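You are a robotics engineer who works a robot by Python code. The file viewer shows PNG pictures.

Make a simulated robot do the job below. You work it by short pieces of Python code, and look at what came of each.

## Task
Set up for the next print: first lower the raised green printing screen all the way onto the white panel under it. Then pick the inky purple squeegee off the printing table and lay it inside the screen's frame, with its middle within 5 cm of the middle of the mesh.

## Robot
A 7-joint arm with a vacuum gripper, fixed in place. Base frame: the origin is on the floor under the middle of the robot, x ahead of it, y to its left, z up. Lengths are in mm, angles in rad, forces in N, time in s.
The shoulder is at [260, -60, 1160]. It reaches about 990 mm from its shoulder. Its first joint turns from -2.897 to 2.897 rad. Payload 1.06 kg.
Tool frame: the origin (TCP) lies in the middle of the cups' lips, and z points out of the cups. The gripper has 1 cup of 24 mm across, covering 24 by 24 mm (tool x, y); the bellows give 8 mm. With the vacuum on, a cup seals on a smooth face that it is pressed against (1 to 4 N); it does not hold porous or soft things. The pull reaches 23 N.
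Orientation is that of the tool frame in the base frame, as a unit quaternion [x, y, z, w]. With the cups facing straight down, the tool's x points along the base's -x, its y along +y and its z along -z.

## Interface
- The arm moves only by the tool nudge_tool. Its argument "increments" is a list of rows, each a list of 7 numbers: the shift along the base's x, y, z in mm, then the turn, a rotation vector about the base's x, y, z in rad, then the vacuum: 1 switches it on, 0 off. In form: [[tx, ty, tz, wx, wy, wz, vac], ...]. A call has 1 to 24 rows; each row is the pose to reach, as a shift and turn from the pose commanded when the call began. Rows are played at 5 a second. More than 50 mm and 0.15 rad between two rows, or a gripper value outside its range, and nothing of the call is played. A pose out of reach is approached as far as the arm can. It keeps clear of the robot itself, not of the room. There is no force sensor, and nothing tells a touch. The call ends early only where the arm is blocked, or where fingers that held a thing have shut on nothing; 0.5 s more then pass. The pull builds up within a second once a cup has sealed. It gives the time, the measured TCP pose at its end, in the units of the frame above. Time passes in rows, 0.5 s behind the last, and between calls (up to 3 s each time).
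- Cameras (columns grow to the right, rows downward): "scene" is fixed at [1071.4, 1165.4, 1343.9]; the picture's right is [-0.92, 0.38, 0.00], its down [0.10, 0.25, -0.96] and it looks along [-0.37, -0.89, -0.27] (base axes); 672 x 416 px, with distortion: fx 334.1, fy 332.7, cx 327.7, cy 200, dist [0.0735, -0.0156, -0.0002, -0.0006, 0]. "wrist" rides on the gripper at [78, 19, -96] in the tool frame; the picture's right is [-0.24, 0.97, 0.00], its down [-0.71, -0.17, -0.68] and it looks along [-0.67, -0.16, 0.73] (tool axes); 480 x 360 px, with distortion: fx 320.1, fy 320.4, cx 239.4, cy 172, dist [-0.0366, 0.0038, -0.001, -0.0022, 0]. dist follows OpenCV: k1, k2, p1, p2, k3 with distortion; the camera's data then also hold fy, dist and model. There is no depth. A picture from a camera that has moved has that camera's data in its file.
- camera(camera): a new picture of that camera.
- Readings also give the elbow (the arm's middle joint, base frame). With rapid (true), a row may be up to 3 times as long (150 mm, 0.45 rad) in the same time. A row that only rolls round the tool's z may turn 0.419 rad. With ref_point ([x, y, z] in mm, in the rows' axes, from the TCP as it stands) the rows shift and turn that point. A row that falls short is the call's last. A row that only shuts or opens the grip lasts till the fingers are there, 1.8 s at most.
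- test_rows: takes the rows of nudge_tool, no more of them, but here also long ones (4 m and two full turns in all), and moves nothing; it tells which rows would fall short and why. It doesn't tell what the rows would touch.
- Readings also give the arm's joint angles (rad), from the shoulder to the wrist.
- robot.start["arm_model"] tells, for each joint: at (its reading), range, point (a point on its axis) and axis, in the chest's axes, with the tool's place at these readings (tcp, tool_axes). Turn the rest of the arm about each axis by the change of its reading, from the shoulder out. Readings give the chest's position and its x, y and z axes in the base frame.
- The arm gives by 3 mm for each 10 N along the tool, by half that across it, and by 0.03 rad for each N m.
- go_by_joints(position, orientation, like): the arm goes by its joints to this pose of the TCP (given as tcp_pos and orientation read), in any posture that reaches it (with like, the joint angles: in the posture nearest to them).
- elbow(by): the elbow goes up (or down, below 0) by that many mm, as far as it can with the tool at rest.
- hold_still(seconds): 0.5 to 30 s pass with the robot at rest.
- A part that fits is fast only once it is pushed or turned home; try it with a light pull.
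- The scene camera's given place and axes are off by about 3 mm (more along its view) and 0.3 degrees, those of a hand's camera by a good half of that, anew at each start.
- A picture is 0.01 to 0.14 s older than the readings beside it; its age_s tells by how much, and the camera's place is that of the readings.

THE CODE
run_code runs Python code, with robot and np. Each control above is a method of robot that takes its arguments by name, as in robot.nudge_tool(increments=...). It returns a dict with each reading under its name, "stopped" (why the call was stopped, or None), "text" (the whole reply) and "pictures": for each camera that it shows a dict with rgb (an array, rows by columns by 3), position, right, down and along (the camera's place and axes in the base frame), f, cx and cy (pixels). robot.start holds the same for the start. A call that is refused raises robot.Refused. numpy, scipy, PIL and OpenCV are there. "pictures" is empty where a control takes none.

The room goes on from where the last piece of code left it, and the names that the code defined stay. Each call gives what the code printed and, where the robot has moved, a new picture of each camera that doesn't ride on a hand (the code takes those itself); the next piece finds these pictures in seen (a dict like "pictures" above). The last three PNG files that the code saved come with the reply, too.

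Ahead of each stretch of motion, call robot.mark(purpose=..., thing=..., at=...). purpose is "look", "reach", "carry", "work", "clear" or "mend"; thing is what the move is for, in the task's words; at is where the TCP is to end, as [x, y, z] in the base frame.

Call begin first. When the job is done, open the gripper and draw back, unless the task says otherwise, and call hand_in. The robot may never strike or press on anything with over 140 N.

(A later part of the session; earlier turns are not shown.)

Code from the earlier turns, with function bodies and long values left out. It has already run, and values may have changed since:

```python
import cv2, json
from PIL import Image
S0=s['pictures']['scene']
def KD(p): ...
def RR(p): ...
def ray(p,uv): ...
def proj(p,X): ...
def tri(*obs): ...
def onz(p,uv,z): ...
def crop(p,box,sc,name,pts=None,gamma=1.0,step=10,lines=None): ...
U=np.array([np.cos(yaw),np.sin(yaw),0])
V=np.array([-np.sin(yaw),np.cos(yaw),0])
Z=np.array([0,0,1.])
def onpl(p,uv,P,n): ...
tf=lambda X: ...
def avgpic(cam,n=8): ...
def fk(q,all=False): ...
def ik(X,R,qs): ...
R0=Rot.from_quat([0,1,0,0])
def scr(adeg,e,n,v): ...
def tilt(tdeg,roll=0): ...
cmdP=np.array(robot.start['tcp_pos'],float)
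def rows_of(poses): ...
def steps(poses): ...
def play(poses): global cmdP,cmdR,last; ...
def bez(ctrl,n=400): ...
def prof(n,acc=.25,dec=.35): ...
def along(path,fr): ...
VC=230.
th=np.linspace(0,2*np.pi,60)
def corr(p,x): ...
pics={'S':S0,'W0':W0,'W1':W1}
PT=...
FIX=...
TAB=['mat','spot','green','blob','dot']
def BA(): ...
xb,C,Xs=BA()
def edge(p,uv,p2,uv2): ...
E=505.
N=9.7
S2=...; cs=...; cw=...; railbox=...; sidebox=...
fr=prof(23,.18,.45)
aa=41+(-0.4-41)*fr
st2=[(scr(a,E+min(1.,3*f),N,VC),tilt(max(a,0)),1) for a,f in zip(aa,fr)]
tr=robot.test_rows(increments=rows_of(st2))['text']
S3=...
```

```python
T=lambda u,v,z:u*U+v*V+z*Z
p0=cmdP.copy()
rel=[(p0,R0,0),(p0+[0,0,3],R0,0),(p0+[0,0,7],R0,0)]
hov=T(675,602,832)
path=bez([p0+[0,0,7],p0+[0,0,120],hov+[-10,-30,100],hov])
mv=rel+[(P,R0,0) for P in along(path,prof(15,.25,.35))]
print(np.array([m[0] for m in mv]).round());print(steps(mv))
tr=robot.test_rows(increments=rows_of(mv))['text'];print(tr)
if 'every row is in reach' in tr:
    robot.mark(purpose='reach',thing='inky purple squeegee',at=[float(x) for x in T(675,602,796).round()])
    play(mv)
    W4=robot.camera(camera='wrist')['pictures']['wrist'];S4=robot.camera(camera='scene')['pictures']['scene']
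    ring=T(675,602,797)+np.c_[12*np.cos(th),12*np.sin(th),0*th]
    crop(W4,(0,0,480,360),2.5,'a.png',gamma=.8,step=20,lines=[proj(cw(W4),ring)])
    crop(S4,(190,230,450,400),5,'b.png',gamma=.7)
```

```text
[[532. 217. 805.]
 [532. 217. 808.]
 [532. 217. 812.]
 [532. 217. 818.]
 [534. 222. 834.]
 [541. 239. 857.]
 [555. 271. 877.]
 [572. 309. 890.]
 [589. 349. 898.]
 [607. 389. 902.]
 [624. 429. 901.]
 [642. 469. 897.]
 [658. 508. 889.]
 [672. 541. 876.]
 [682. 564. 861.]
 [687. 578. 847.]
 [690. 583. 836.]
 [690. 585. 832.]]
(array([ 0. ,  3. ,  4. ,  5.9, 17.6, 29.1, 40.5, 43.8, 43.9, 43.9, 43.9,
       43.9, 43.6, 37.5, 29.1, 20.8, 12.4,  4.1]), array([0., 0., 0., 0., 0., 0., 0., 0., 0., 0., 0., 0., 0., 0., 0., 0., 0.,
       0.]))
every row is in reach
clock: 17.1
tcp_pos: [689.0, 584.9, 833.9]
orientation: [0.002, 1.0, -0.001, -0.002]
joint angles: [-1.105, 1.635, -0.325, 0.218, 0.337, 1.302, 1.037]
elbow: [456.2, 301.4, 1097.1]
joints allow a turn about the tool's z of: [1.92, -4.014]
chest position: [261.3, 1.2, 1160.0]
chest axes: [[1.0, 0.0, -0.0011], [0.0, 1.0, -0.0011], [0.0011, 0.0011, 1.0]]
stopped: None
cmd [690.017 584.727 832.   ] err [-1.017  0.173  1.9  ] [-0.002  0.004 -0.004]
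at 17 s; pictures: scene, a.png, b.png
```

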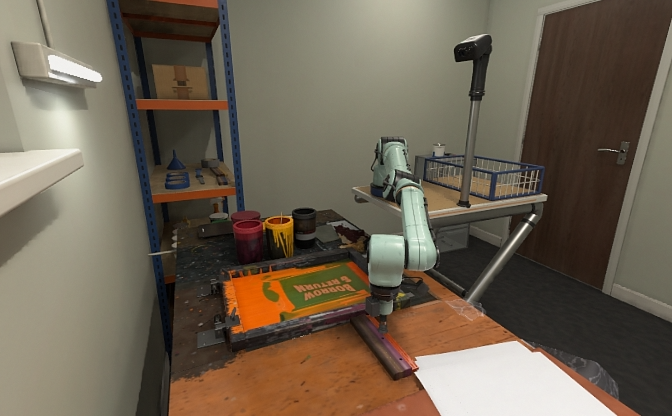

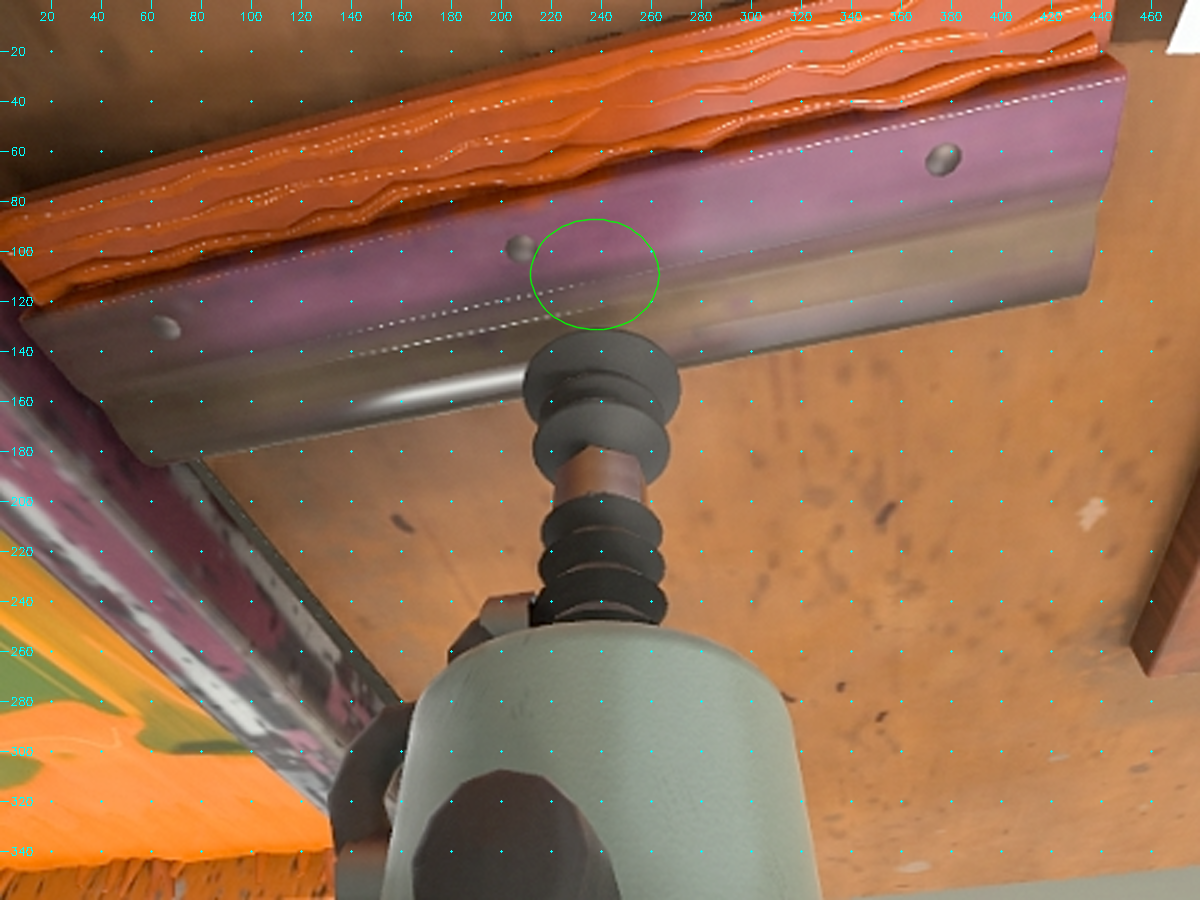

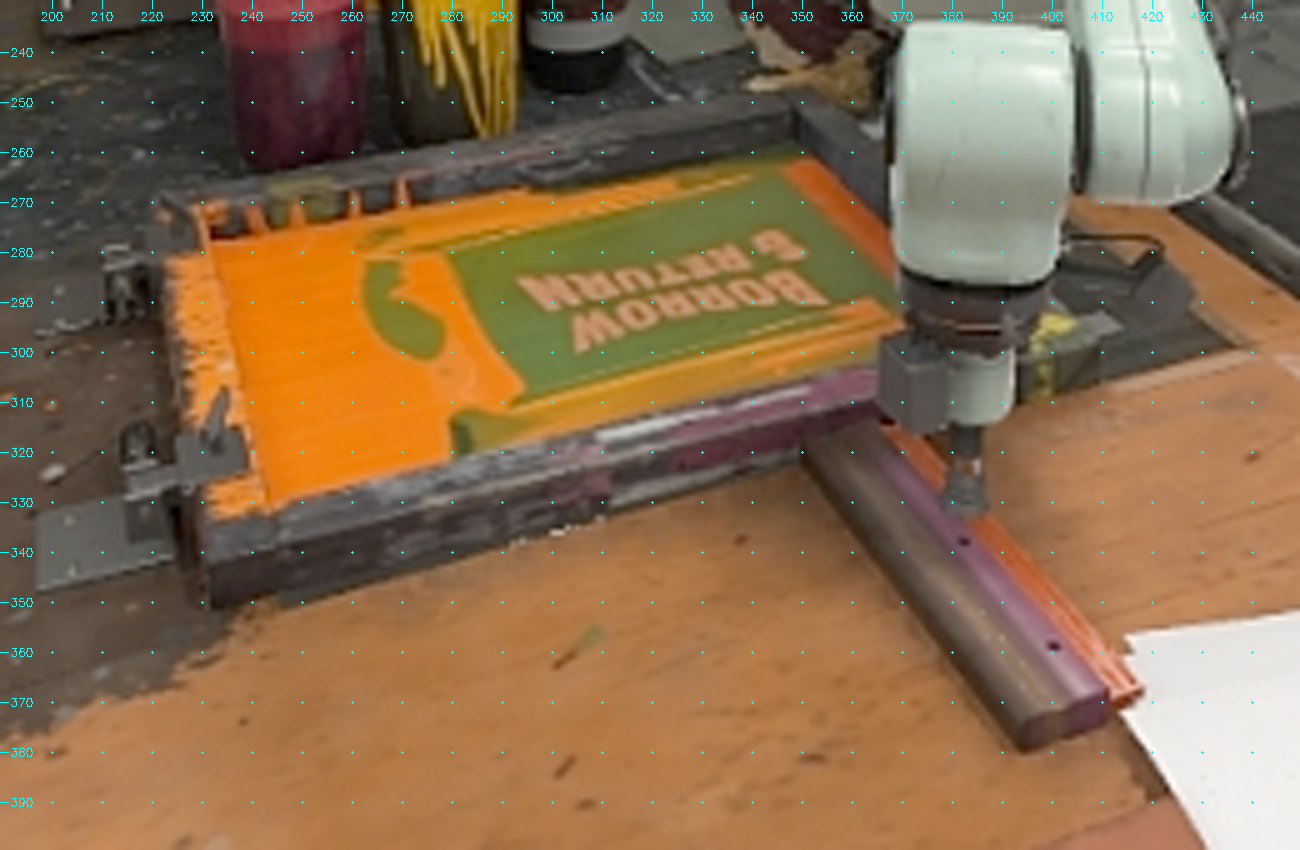

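```python
pics['W4']=W4
PT['screw1']['W4']=(207.7,98.7);PT['screw2']['W4']=(377,63.3);PT['spot']['W4']=(160.3,208.5)
PT['spot2']={'W0':(422.3,110.2),'W4':(354,204.8),'S':(352.5,381.3)};PT['wh']={'W0':(444.3,110.3),'W4':(436.5,204.7)}
PT['screw0']={'W0':(370,86.0),'W4':(66,130.3)}
TAB+=['spot2','wh']
FIX.append(('S',np.array(last['tcp_pos']),(382.8,330.8),.8))
xb,C,Xs=BA()
for uv in [(240,75.5),(240,111.5),(220,123),(240,154),(449,31),(10,129)]: print(uv,tf(onz(C['W4'],uv,797.5)))
for v in (602,591,577):
    print(v,robot.test_rows(increments=rows_of([(T(676,v,812),R0,1),(T(676,v,793),R0,1)]))['text'])
```

```text
cost 8.681714043911086 n 117 scene [ 0.21  -0.014 -1.63 ] [ 0.15  -0.269 -0.266] wrist [ 2.177 -2.1   -0.451] [0.103 0.179 0.05 ] table 778.1309604039649
p1 [559.551 143.794 779.741] [555.733 157.908 779.741]
p2 [567.184 403.298 779.617] [556.797 417.521 779.617]
p3 [907.532 393.357 778.134] [897.288 416.196 778.134]
fr_under [ 753.287  463.177 1232.769] [ 741.326  482.09  1232.769]
mat [988.458 462.483 778.123] [976.439 487.347 778.123]
spot [767.639 507.38  778.051] [754.554 526.642 778.051]
green [858.833 539.267 778.207] [844.912 560.827 778.207]
screw2 [679.59  647.529 799.5  ] [662.987 664.518 799.5  ]
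screw1 [679.361 573.288 798.924] [664.637 590.295 798.924]
plate [1092.479  346.694  781.758] [1083.356  374.228  781.758]
blob [1082.49   306.886  778.059] [1074.378  334.18   778.059]
wing [1051.244  378.069  852.11 ] [1041.34   404.549  852.11 ]
dot [1089.693  509.56   778.143] [1076.45   536.972  778.143]
spot2 [796.104 643.073 778.169] [779.576 663.012 778.169]
wh [810.475 701.404 778.164] [792.466 721.688 778.164]
screw0 [680.08  498.309 797.434] [667.253 515.358 797.434]
(240, 75.5) [657.4   606.913 797.5  ]
(240, 111.5) [675.243 602.976 797.5  ]
(220, 123) [679.559 592.046 797.5  ]
(240, 154) [700.82  597.346 797.5  ]
(449, 31) [655.885 692.939 797.5  ]
(10, 129) [660.289 487.727 797.5  ]
602 every row is in reach
591 every row is in reach
577 every row is in reach
at 17 s; pictures: scene
```

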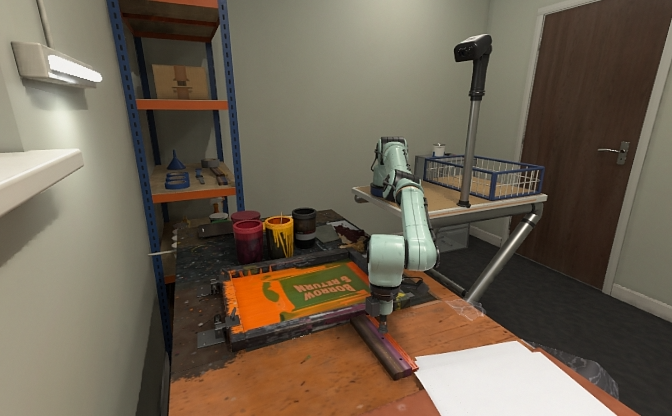

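```python
g=T(680,585,793)
path=bez([cmdP,g+[0,0,22],g+[0,0,15],g])
Ps=along(path,prof(6,.25,.6))
dn=[(P,R0,1 if i>=3 else 0) for i,P in enumerate(Ps)]
print(Ps.round(1))
robot.mark(purpose='reach',thing='inky purple squeegee',at=[float(x) for x in g.round()])
play(dn)
W5=robot.camera(camera='wrist')['pictures']['wrist'];S5=robot.camera(camera='scene')['pictures']['scene']
crop(W5,(0,0,480,360),2.5,'a.png',gamma=.8,step=20)
crop(S5,(330,290,440,390),10,'b.png',gamma=.7)
```

```text
[[690.8 581.7 829. ]
 [692.8 574.2 820. ]
 [694.2 568.9 809.1]
 [694.6 567.7 800.2]
 [694.6 567.6 794.8]
 [694.6 567.6 793. ]]
clock: 18.7
tcp_pos: [693.3, 567.2, 799.7]
orientation: [0.001, 1.0, 0.0, 0.0]
joint angles: [-1.114, 1.621, -0.347, 0.356, 0.375, 1.185, 0.986]
elbow: [449.6, 303.8, 1103.3]
joints allow a turn about the tool's z of: [1.92, -4.014]
chest position: [260.8, 0.1, 1160.1]
chest axes: [[1.0, 0.0, -0.0005], [0.0, 1.0, 0.0], [0.0005, 0.0, 1.0]]
stopped: None
cmd [694.585 567.606 793.   ] err [-1.285 -0.406  6.7  ] [ 0.     0.    -0.002]
at 19 s; pictures: scene, a.png, b.png
```

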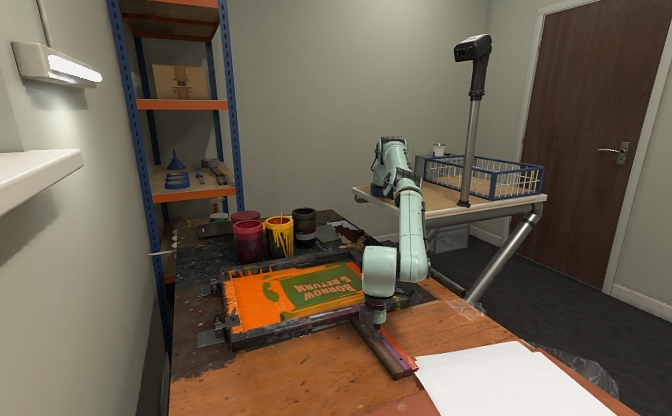

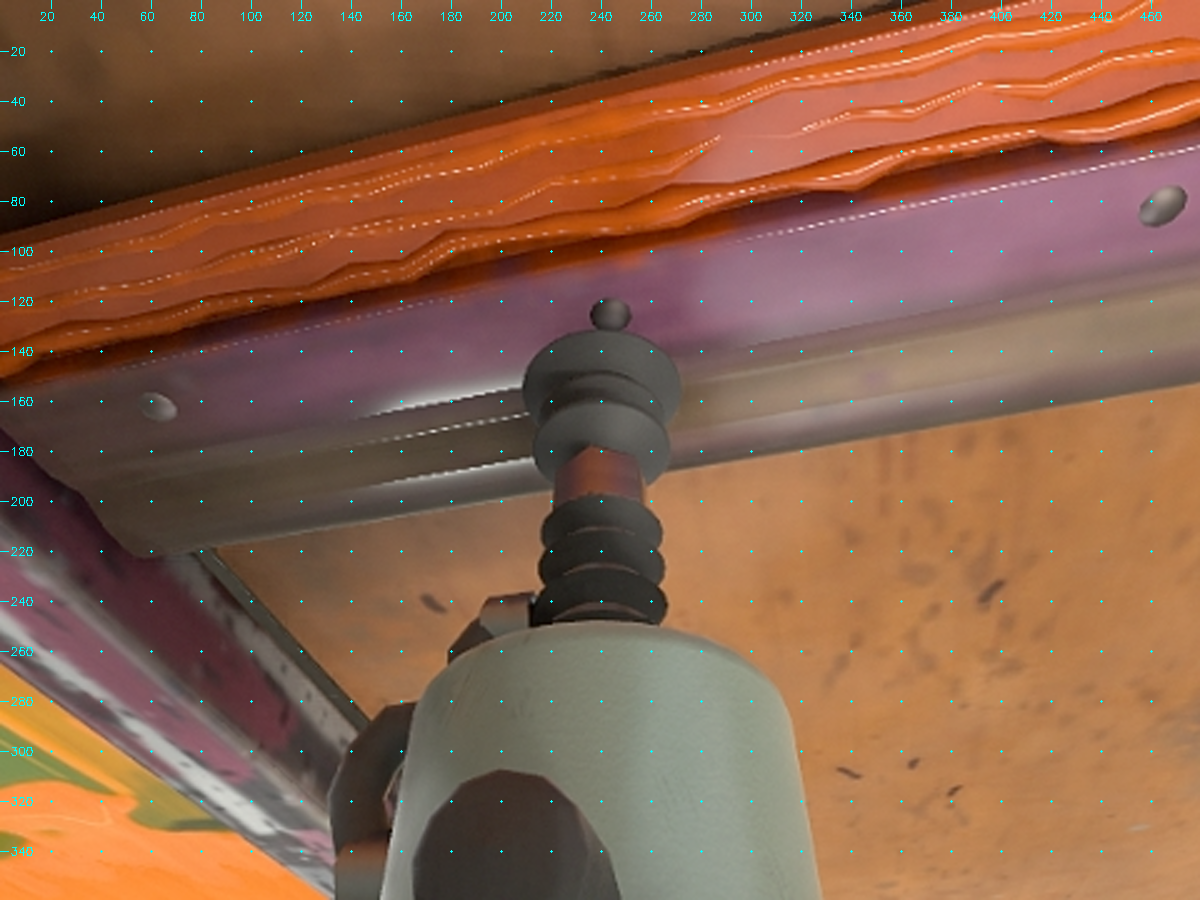

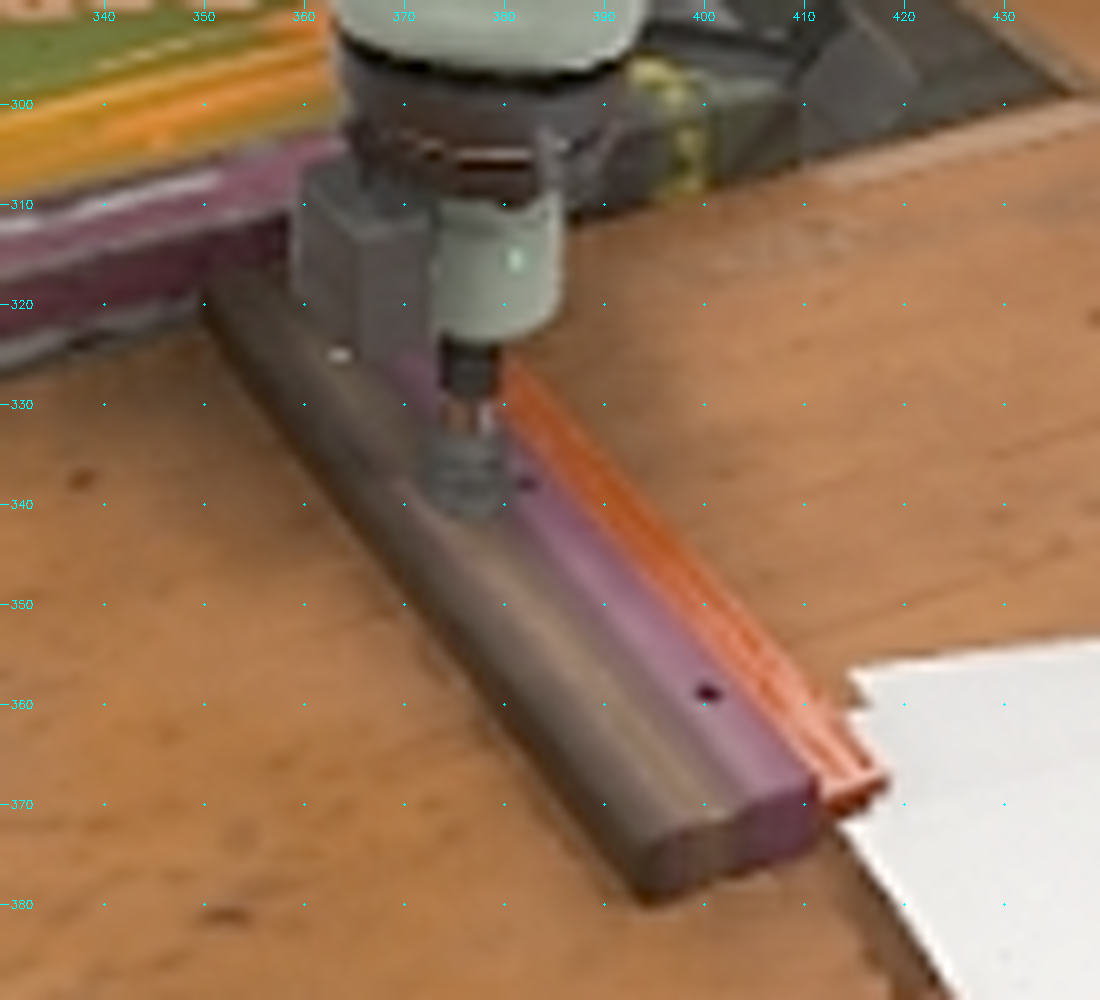

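```python
mid_u,mid_v=759.,290.
place=T(mid_u+11,mid_v-5,802)
robot.mark(purpose='carry',thing='inky purple squeegee',at=[float(x) for x in place.round()])
up=[(T(680,585+dv,z),R0,1) for dv,z in [(0,797),(0.3,803),(1,813),(1.5,828),(1.5,844),(0,856),(-3,863)]]
play(up)
W6=robot.camera(camera='wrist')['pictures']['wrist'];S6=robot.camera(camera='scene')['pictures']['scene']
crop(W6,(0,0,480,360),2.5,'a.png',gamma=.8,step=20)
inner=np.array([T(u,v,811.5) for u,v in [(544,130),(544,450),(975,450),(975,130),(544,130)]])
crop(S6,(190,230,450,400),5,'b.png',gamma=.7,pts=proj(cs(S6),np.r_[inner,[T(mid_u,mid_v,782)]]))
```

```text
clock: 20.9
tcp_pos: [693.2, 564.2, 864.2]
orientation: [0.001, 1.0, -0.001, -0.001]
joint angles: [-1.152, 1.445, -0.372, 0.576, 0.403, 1.162, 0.935]
elbow: [439.8, 313.3, 1173.3]
joints allow a turn about the tool's z of: [2.094, -4.189]
chest position: [261.1, 0.2, 1160.0]
chest axes: [[1.0, 0.0, -0.0008], [0.0, 1.0, -0.0006], [0.0008, 0.0006, 1.0]]
stopped: None
cmd [694.51  564.607 863.   ] err [-1.31  -0.407  1.2  ] [-0.002  0.002 -0.002]
at 21 s; pictures: scene, a.png, b.png
```

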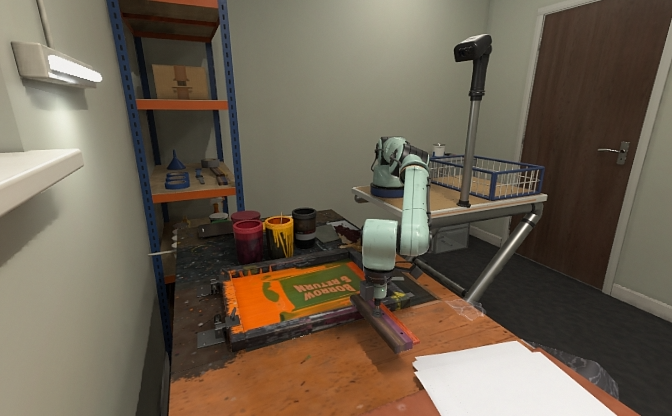

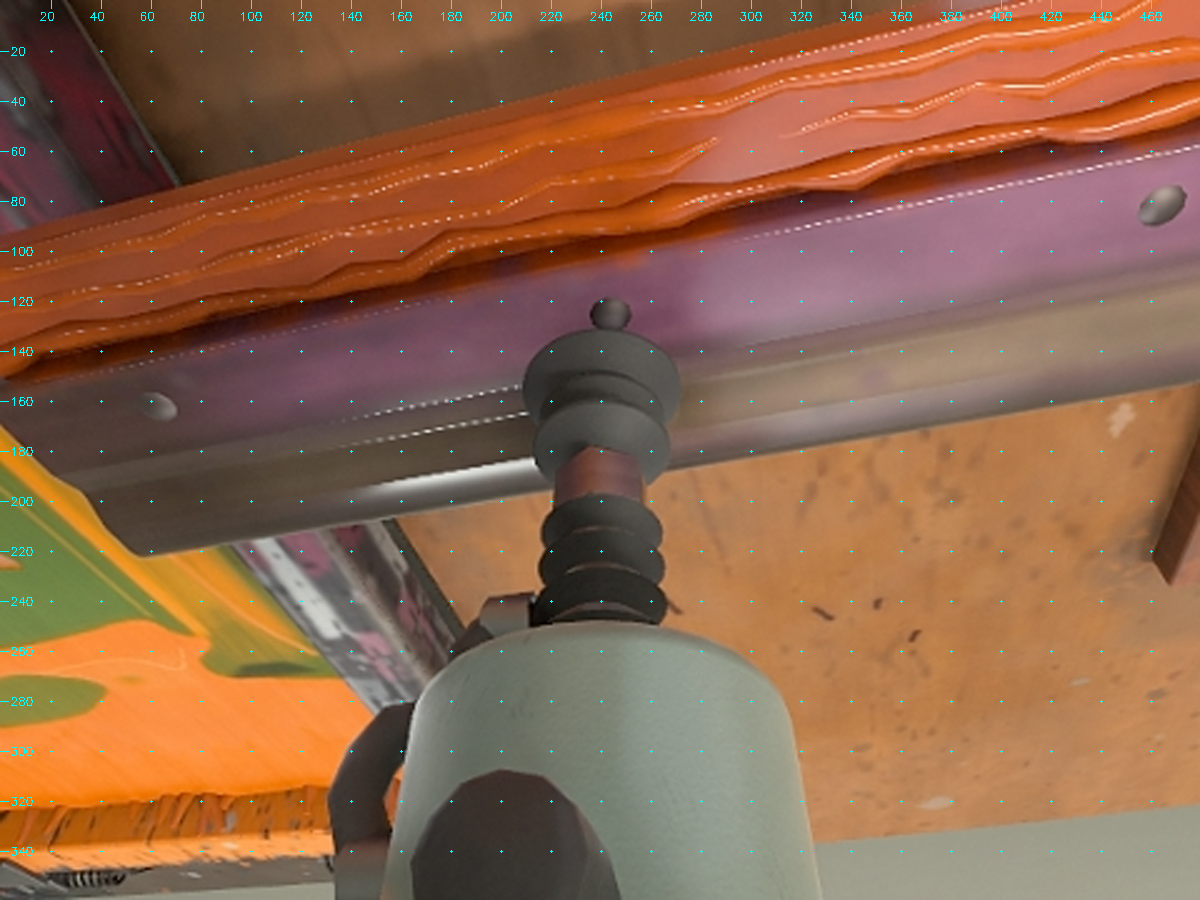

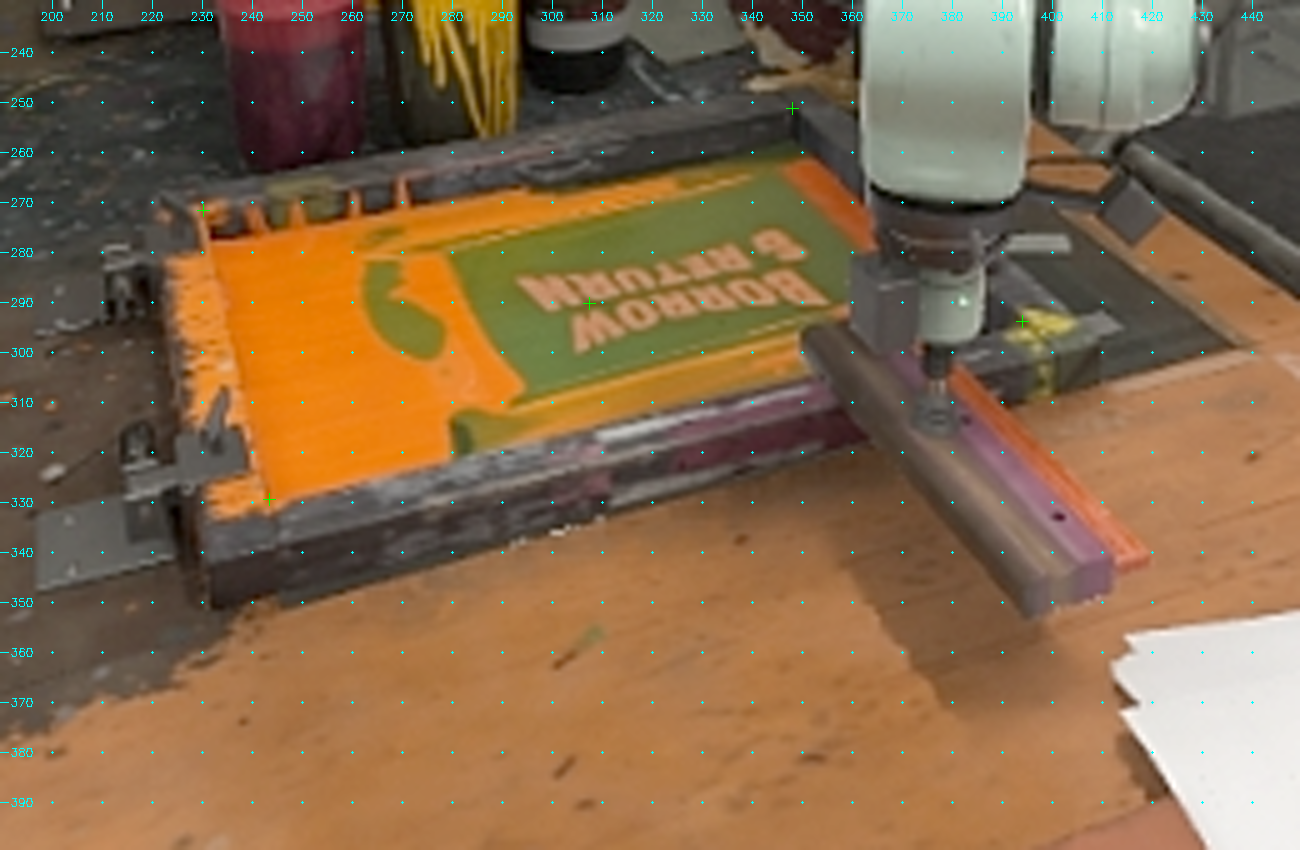

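```python
place=T(mid_u+12,mid_v-5,801.)
a_=cmdP.copy()
seg1=bez([a_,T(700,515,875),T(735,400,875),T(757,331,866)])
seg2=bez([T(757,331,866),T(770,289,860.5),place+[0,0,45],place])
path=np.r_[seg1,seg2[1:]]
Ps=along(path,prof(16,.2,.6))
car=[(P,R0,1) for P in Ps]
print(np.array([tf(P) for P in Ps]).round());print(steps(car))
tr=robot.test_rows(increments=rows_of(car))['text'];print(tr)
if 'every row is in reach' in tr:
    robot.mark(purpose='carry',thing='inky purple squeegee',at=[float(x) for x in place.round()])
    play(car)
    W7=robot.camera(camera='wrist')['pictures']['wrist'];S7=robot.camera(camera='scene')['pictures']['scene']
    crop(W7,(0,0,480,360),2.5,'a.png',gamma=.8,step=20)
    crop(S7,(190,200,450,370),5,'b.png',gamma=.7)
```

```text
[[682. 576. 864.]
 [687. 560. 866.]
 [695. 532. 869.]
 [706. 497. 871.]
 [717. 461. 872.]
 [728. 425. 872.]
 [738. 391. 871.]
 [748. 359. 869.]
 [757. 332. 866.]
 [764. 308. 861.]
 [769. 292. 848.]
 [771. 287. 832.]
 [771. 285. 818.]
 [771. 285. 809.]
 [771. 285. 803.]
 [771. 285. 801.]]
(array([ 5.9, 17.5, 29.2, 37. , 37.2, 37.2, 36.5, 32.9, 29.1, 25.1, 20.9,
       17.3, 13.5,  9.7,  5.8,  1.9]), array([0., 0., 0., 0., 0., 0., 0., 0., 0., 0., 0., 0., 0., 0., 0., 0.]))
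every row is in reach
clock: 24.4
tcp_pos: [777.7, 267.0, 805.2]
orientation: [0.001, 1.0, 0.0, 0.0]
joint angles: [-0.89, 1.208, -0.367, 1.381, 0.576, 0.661, 0.281]
elbow: [524.7, 239.2, 1272.8]
joints allow a turn about the tool's z of: [2.967, -4.538]
chest position: [260.9, 0.0, 1160.1]
chest axes: [[1.0, 0.0, -0.0006], [0.0, 1.0, -0.0003], [0.0006, 0.0003, 1.0]]
stopped: None
cmd [777.965 265.399 801.   ] err [-0.265  1.601  4.2  ] [ 0.     0.    -0.002]
at 24 s; pictures: scene, a.png, b.png
```

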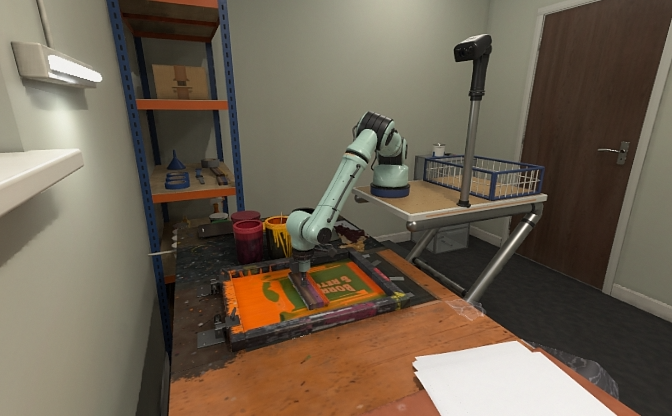

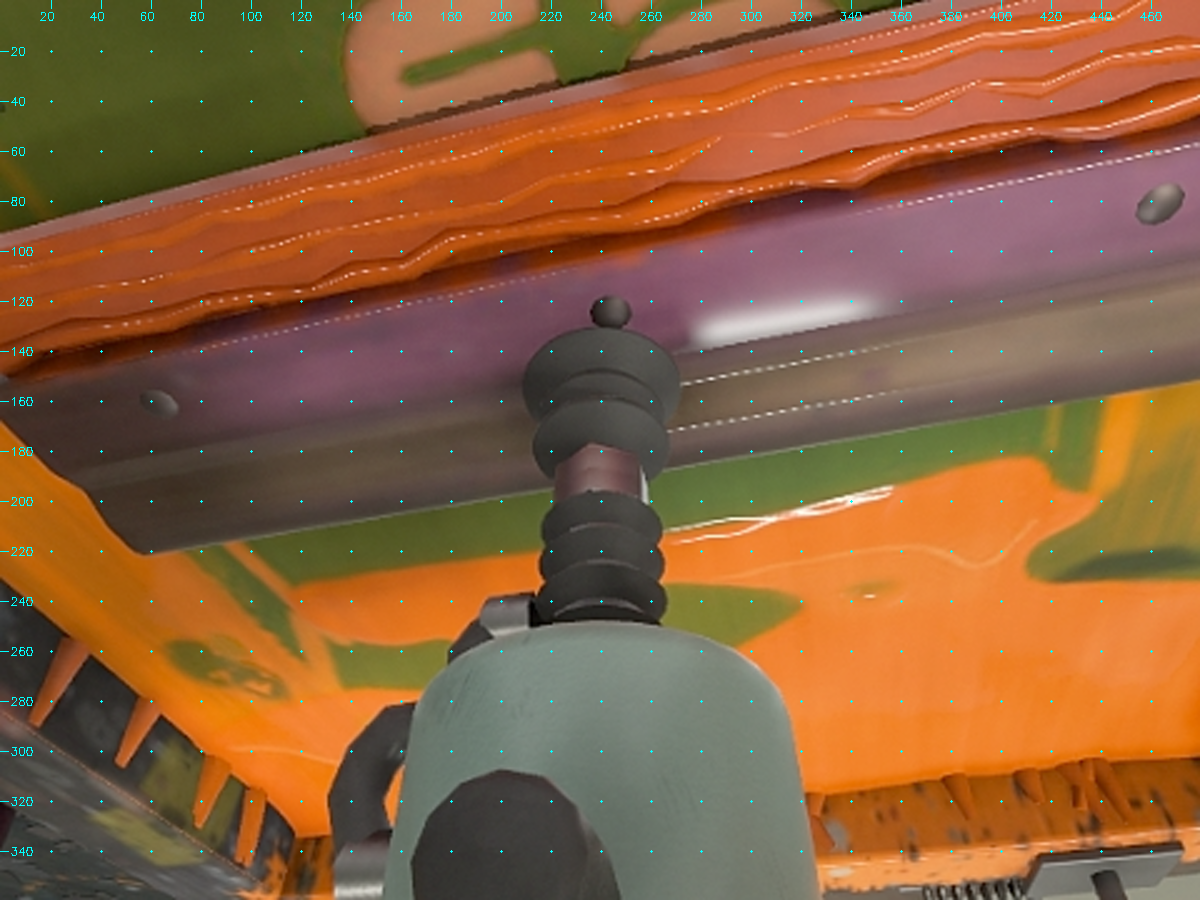

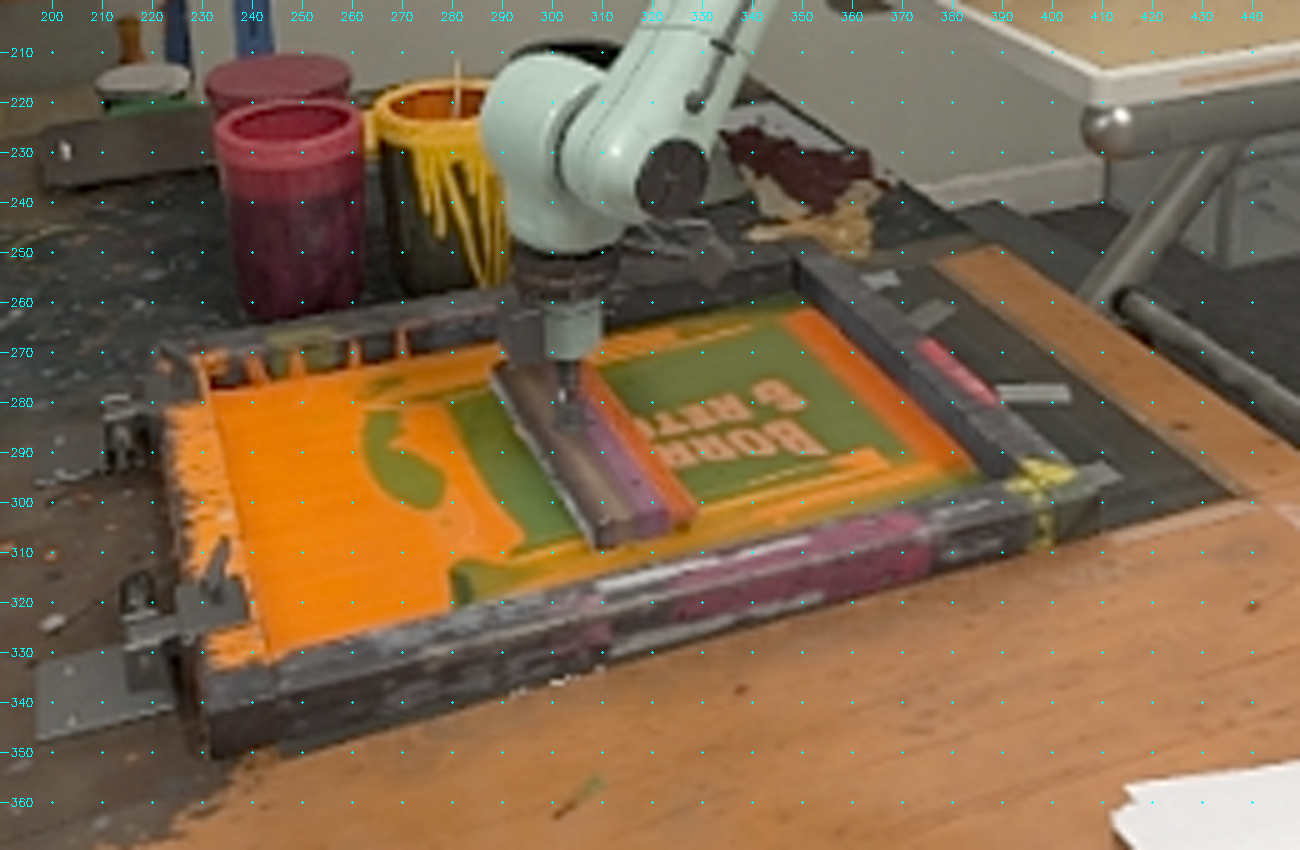

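```python
p0=cmdP.copy();end=np.array([600.,280,1080])
path=bez([p0+[0,0,6],p0+[0,0,150],end])
mv=[(p0,R0,0),(p0+[0,0,2],R0,0),(p0+[0,0,6],R0,0)]+[(P,R0,0) for P in along(path,prof(11,.3,.3))]
print(steps(mv)[0])
robot.mark(purpose='clear',thing='inky purple squeegee',at=[float(x) for x in end])
play(mv)
W8=robot.camera(camera='wrist')['pictures']['wrist'];S8=robot.camera(camera='scene')['pictures']['scene']
cir=T(mid_u,mid_v,795)+np.c_[50*np.cos(th),50*np.sin(th),0*th]
crop(W8,(0,0,480,360),2.5,'a.png',gamma=.8,step=20,pts=proj(cw(W8),[T(mid_u,mid_v,800)]),lines=[proj(cw(W8),cir)])
crop(S8,(190,200,450,370),5,'b.png',gamma=.7)
d=np.abs(cv2.GaussianBlur(S8['rgb'],(3,3),0).astype(int)-cv2.GaussianBlur(S0['rgb'],(3,3),0)).max(2)
Image.fromarray(np.clip(d*4,0,255).astype(np.uint8)).resize((1344,832)).save('c.png')
```

```text
[ 0.   2.   4.   6.7 20.1 33.4 43.4 44.  44.  44.  43.4 33.3 19.9  6.6]
clock: 28.1
tcp_pos: [598.1, 281.2, 1081.1]
orientation: [0.001, 1.0, 0.0, -0.001]
joint angles: [-1.424, 0.532, -0.649, 1.918, 0.428, 0.833, 0.548]
elbow: [316.9, 170.8, 1500.7]
joints allow a turn about the tool's z of: [2.967, -4.887]
chest position: [261.3, 0.2, 1159.9]
chest axes: [[1.0, 0.0, -0.0009], [0.0, 1.0, -0.0005], [0.0009, 0.0005, 1.0]]
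stopped: None
cmd [ 600.  280. 1080.] err [-1.9  1.2  1.1] [ 0.     0.002 -0.002]
at 28 s; pictures: scene, a.png, b.png, c.png
```

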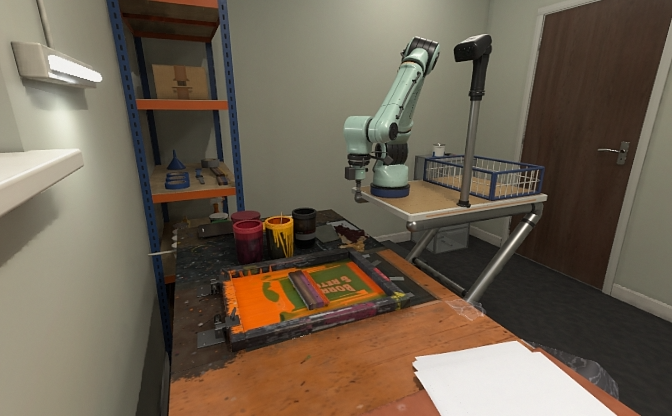

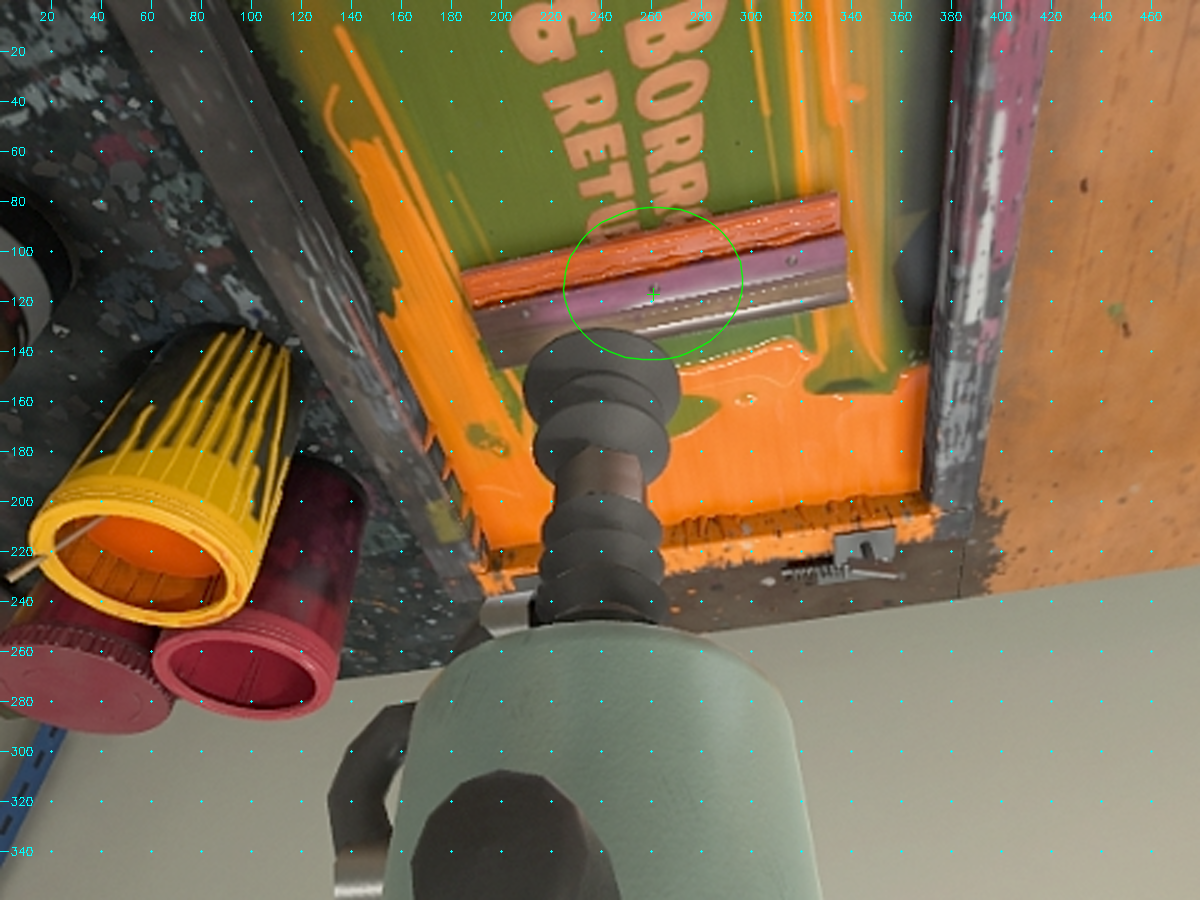

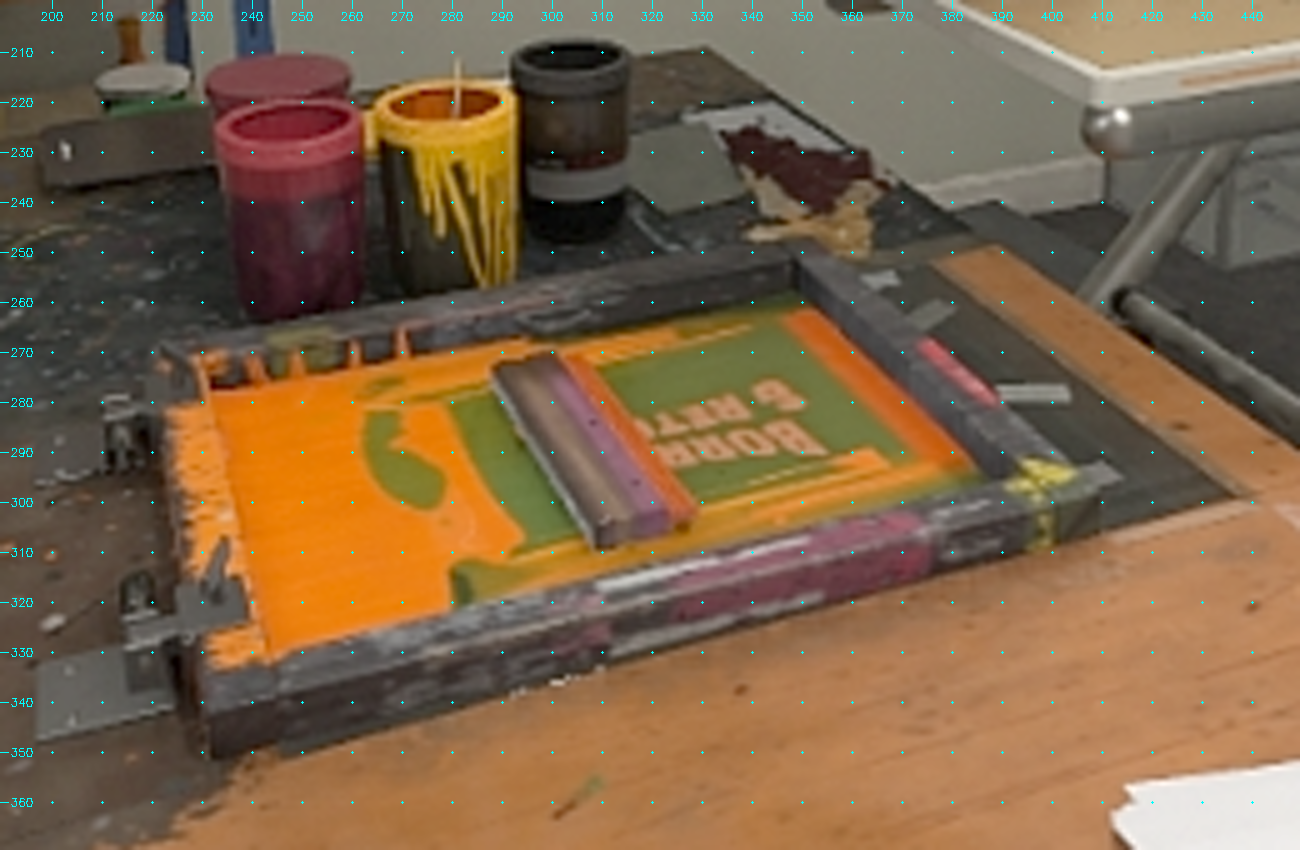

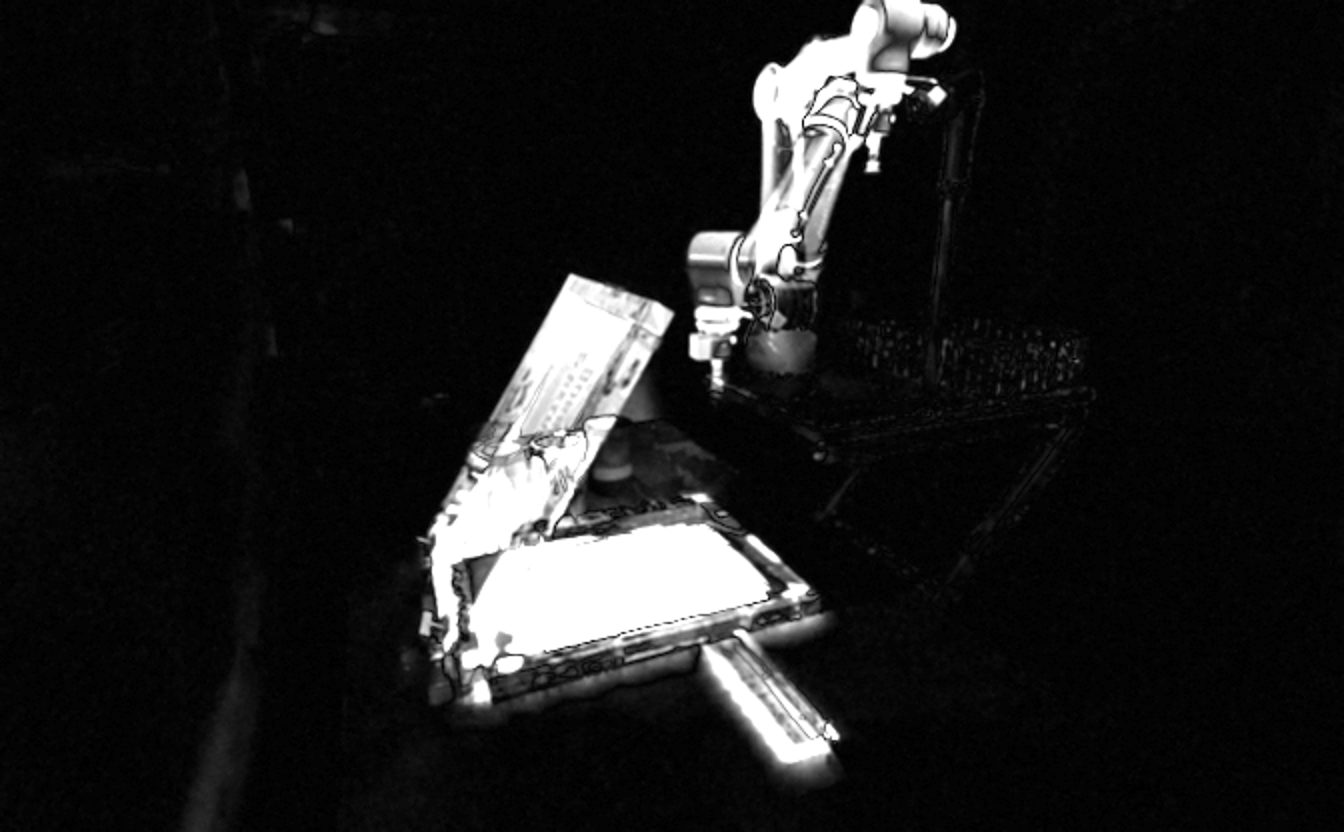

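```python
X,r=tri((cs(S8),(308.3,284)),(cw(W8),(261.5,115)));print('middle rivet',tf(X),r)
for uv in [(95,0),(150,115),(381,10),(373,150),(300,212)]: print('inner edge',uv,tf(onz(cw(W8),uv,811.5)))
g=lambda p:cv2.cvtColor(p['rgb'][283:322,345:415],cv2.COLOR_RGB2GRAY).astype(np.float32)
print('free end shift since pressed down (px)',cv2.findTransformECC(g(S3),g(S8),np.eye(2,3,dtype=np.float32),cv2.MOTION_TRANSLATION)[1][:,2])
```

```text
middle rivet [754.903 290.99  802.581] [array([0.3, 0.2]), array([-0.3,  0.7])]
inner edge (95, 0) [570.84  145.987 811.5  ]
inner edge (150, 115) [716.352 146.218 811.5  ]
inner edge (381, 10) [644.348 439.831 811.5  ]
inner edge (373, 150) [842.234 443.034 811.5  ]
inner edge (300, 212) [961.303 325.045 811.5  ]
free end shift since pressed down (px) [0.049 0.048]
at 28 s; pictures: none, as the robot has not moved
```

Request:
hand_in()

```text
Handed in.
```

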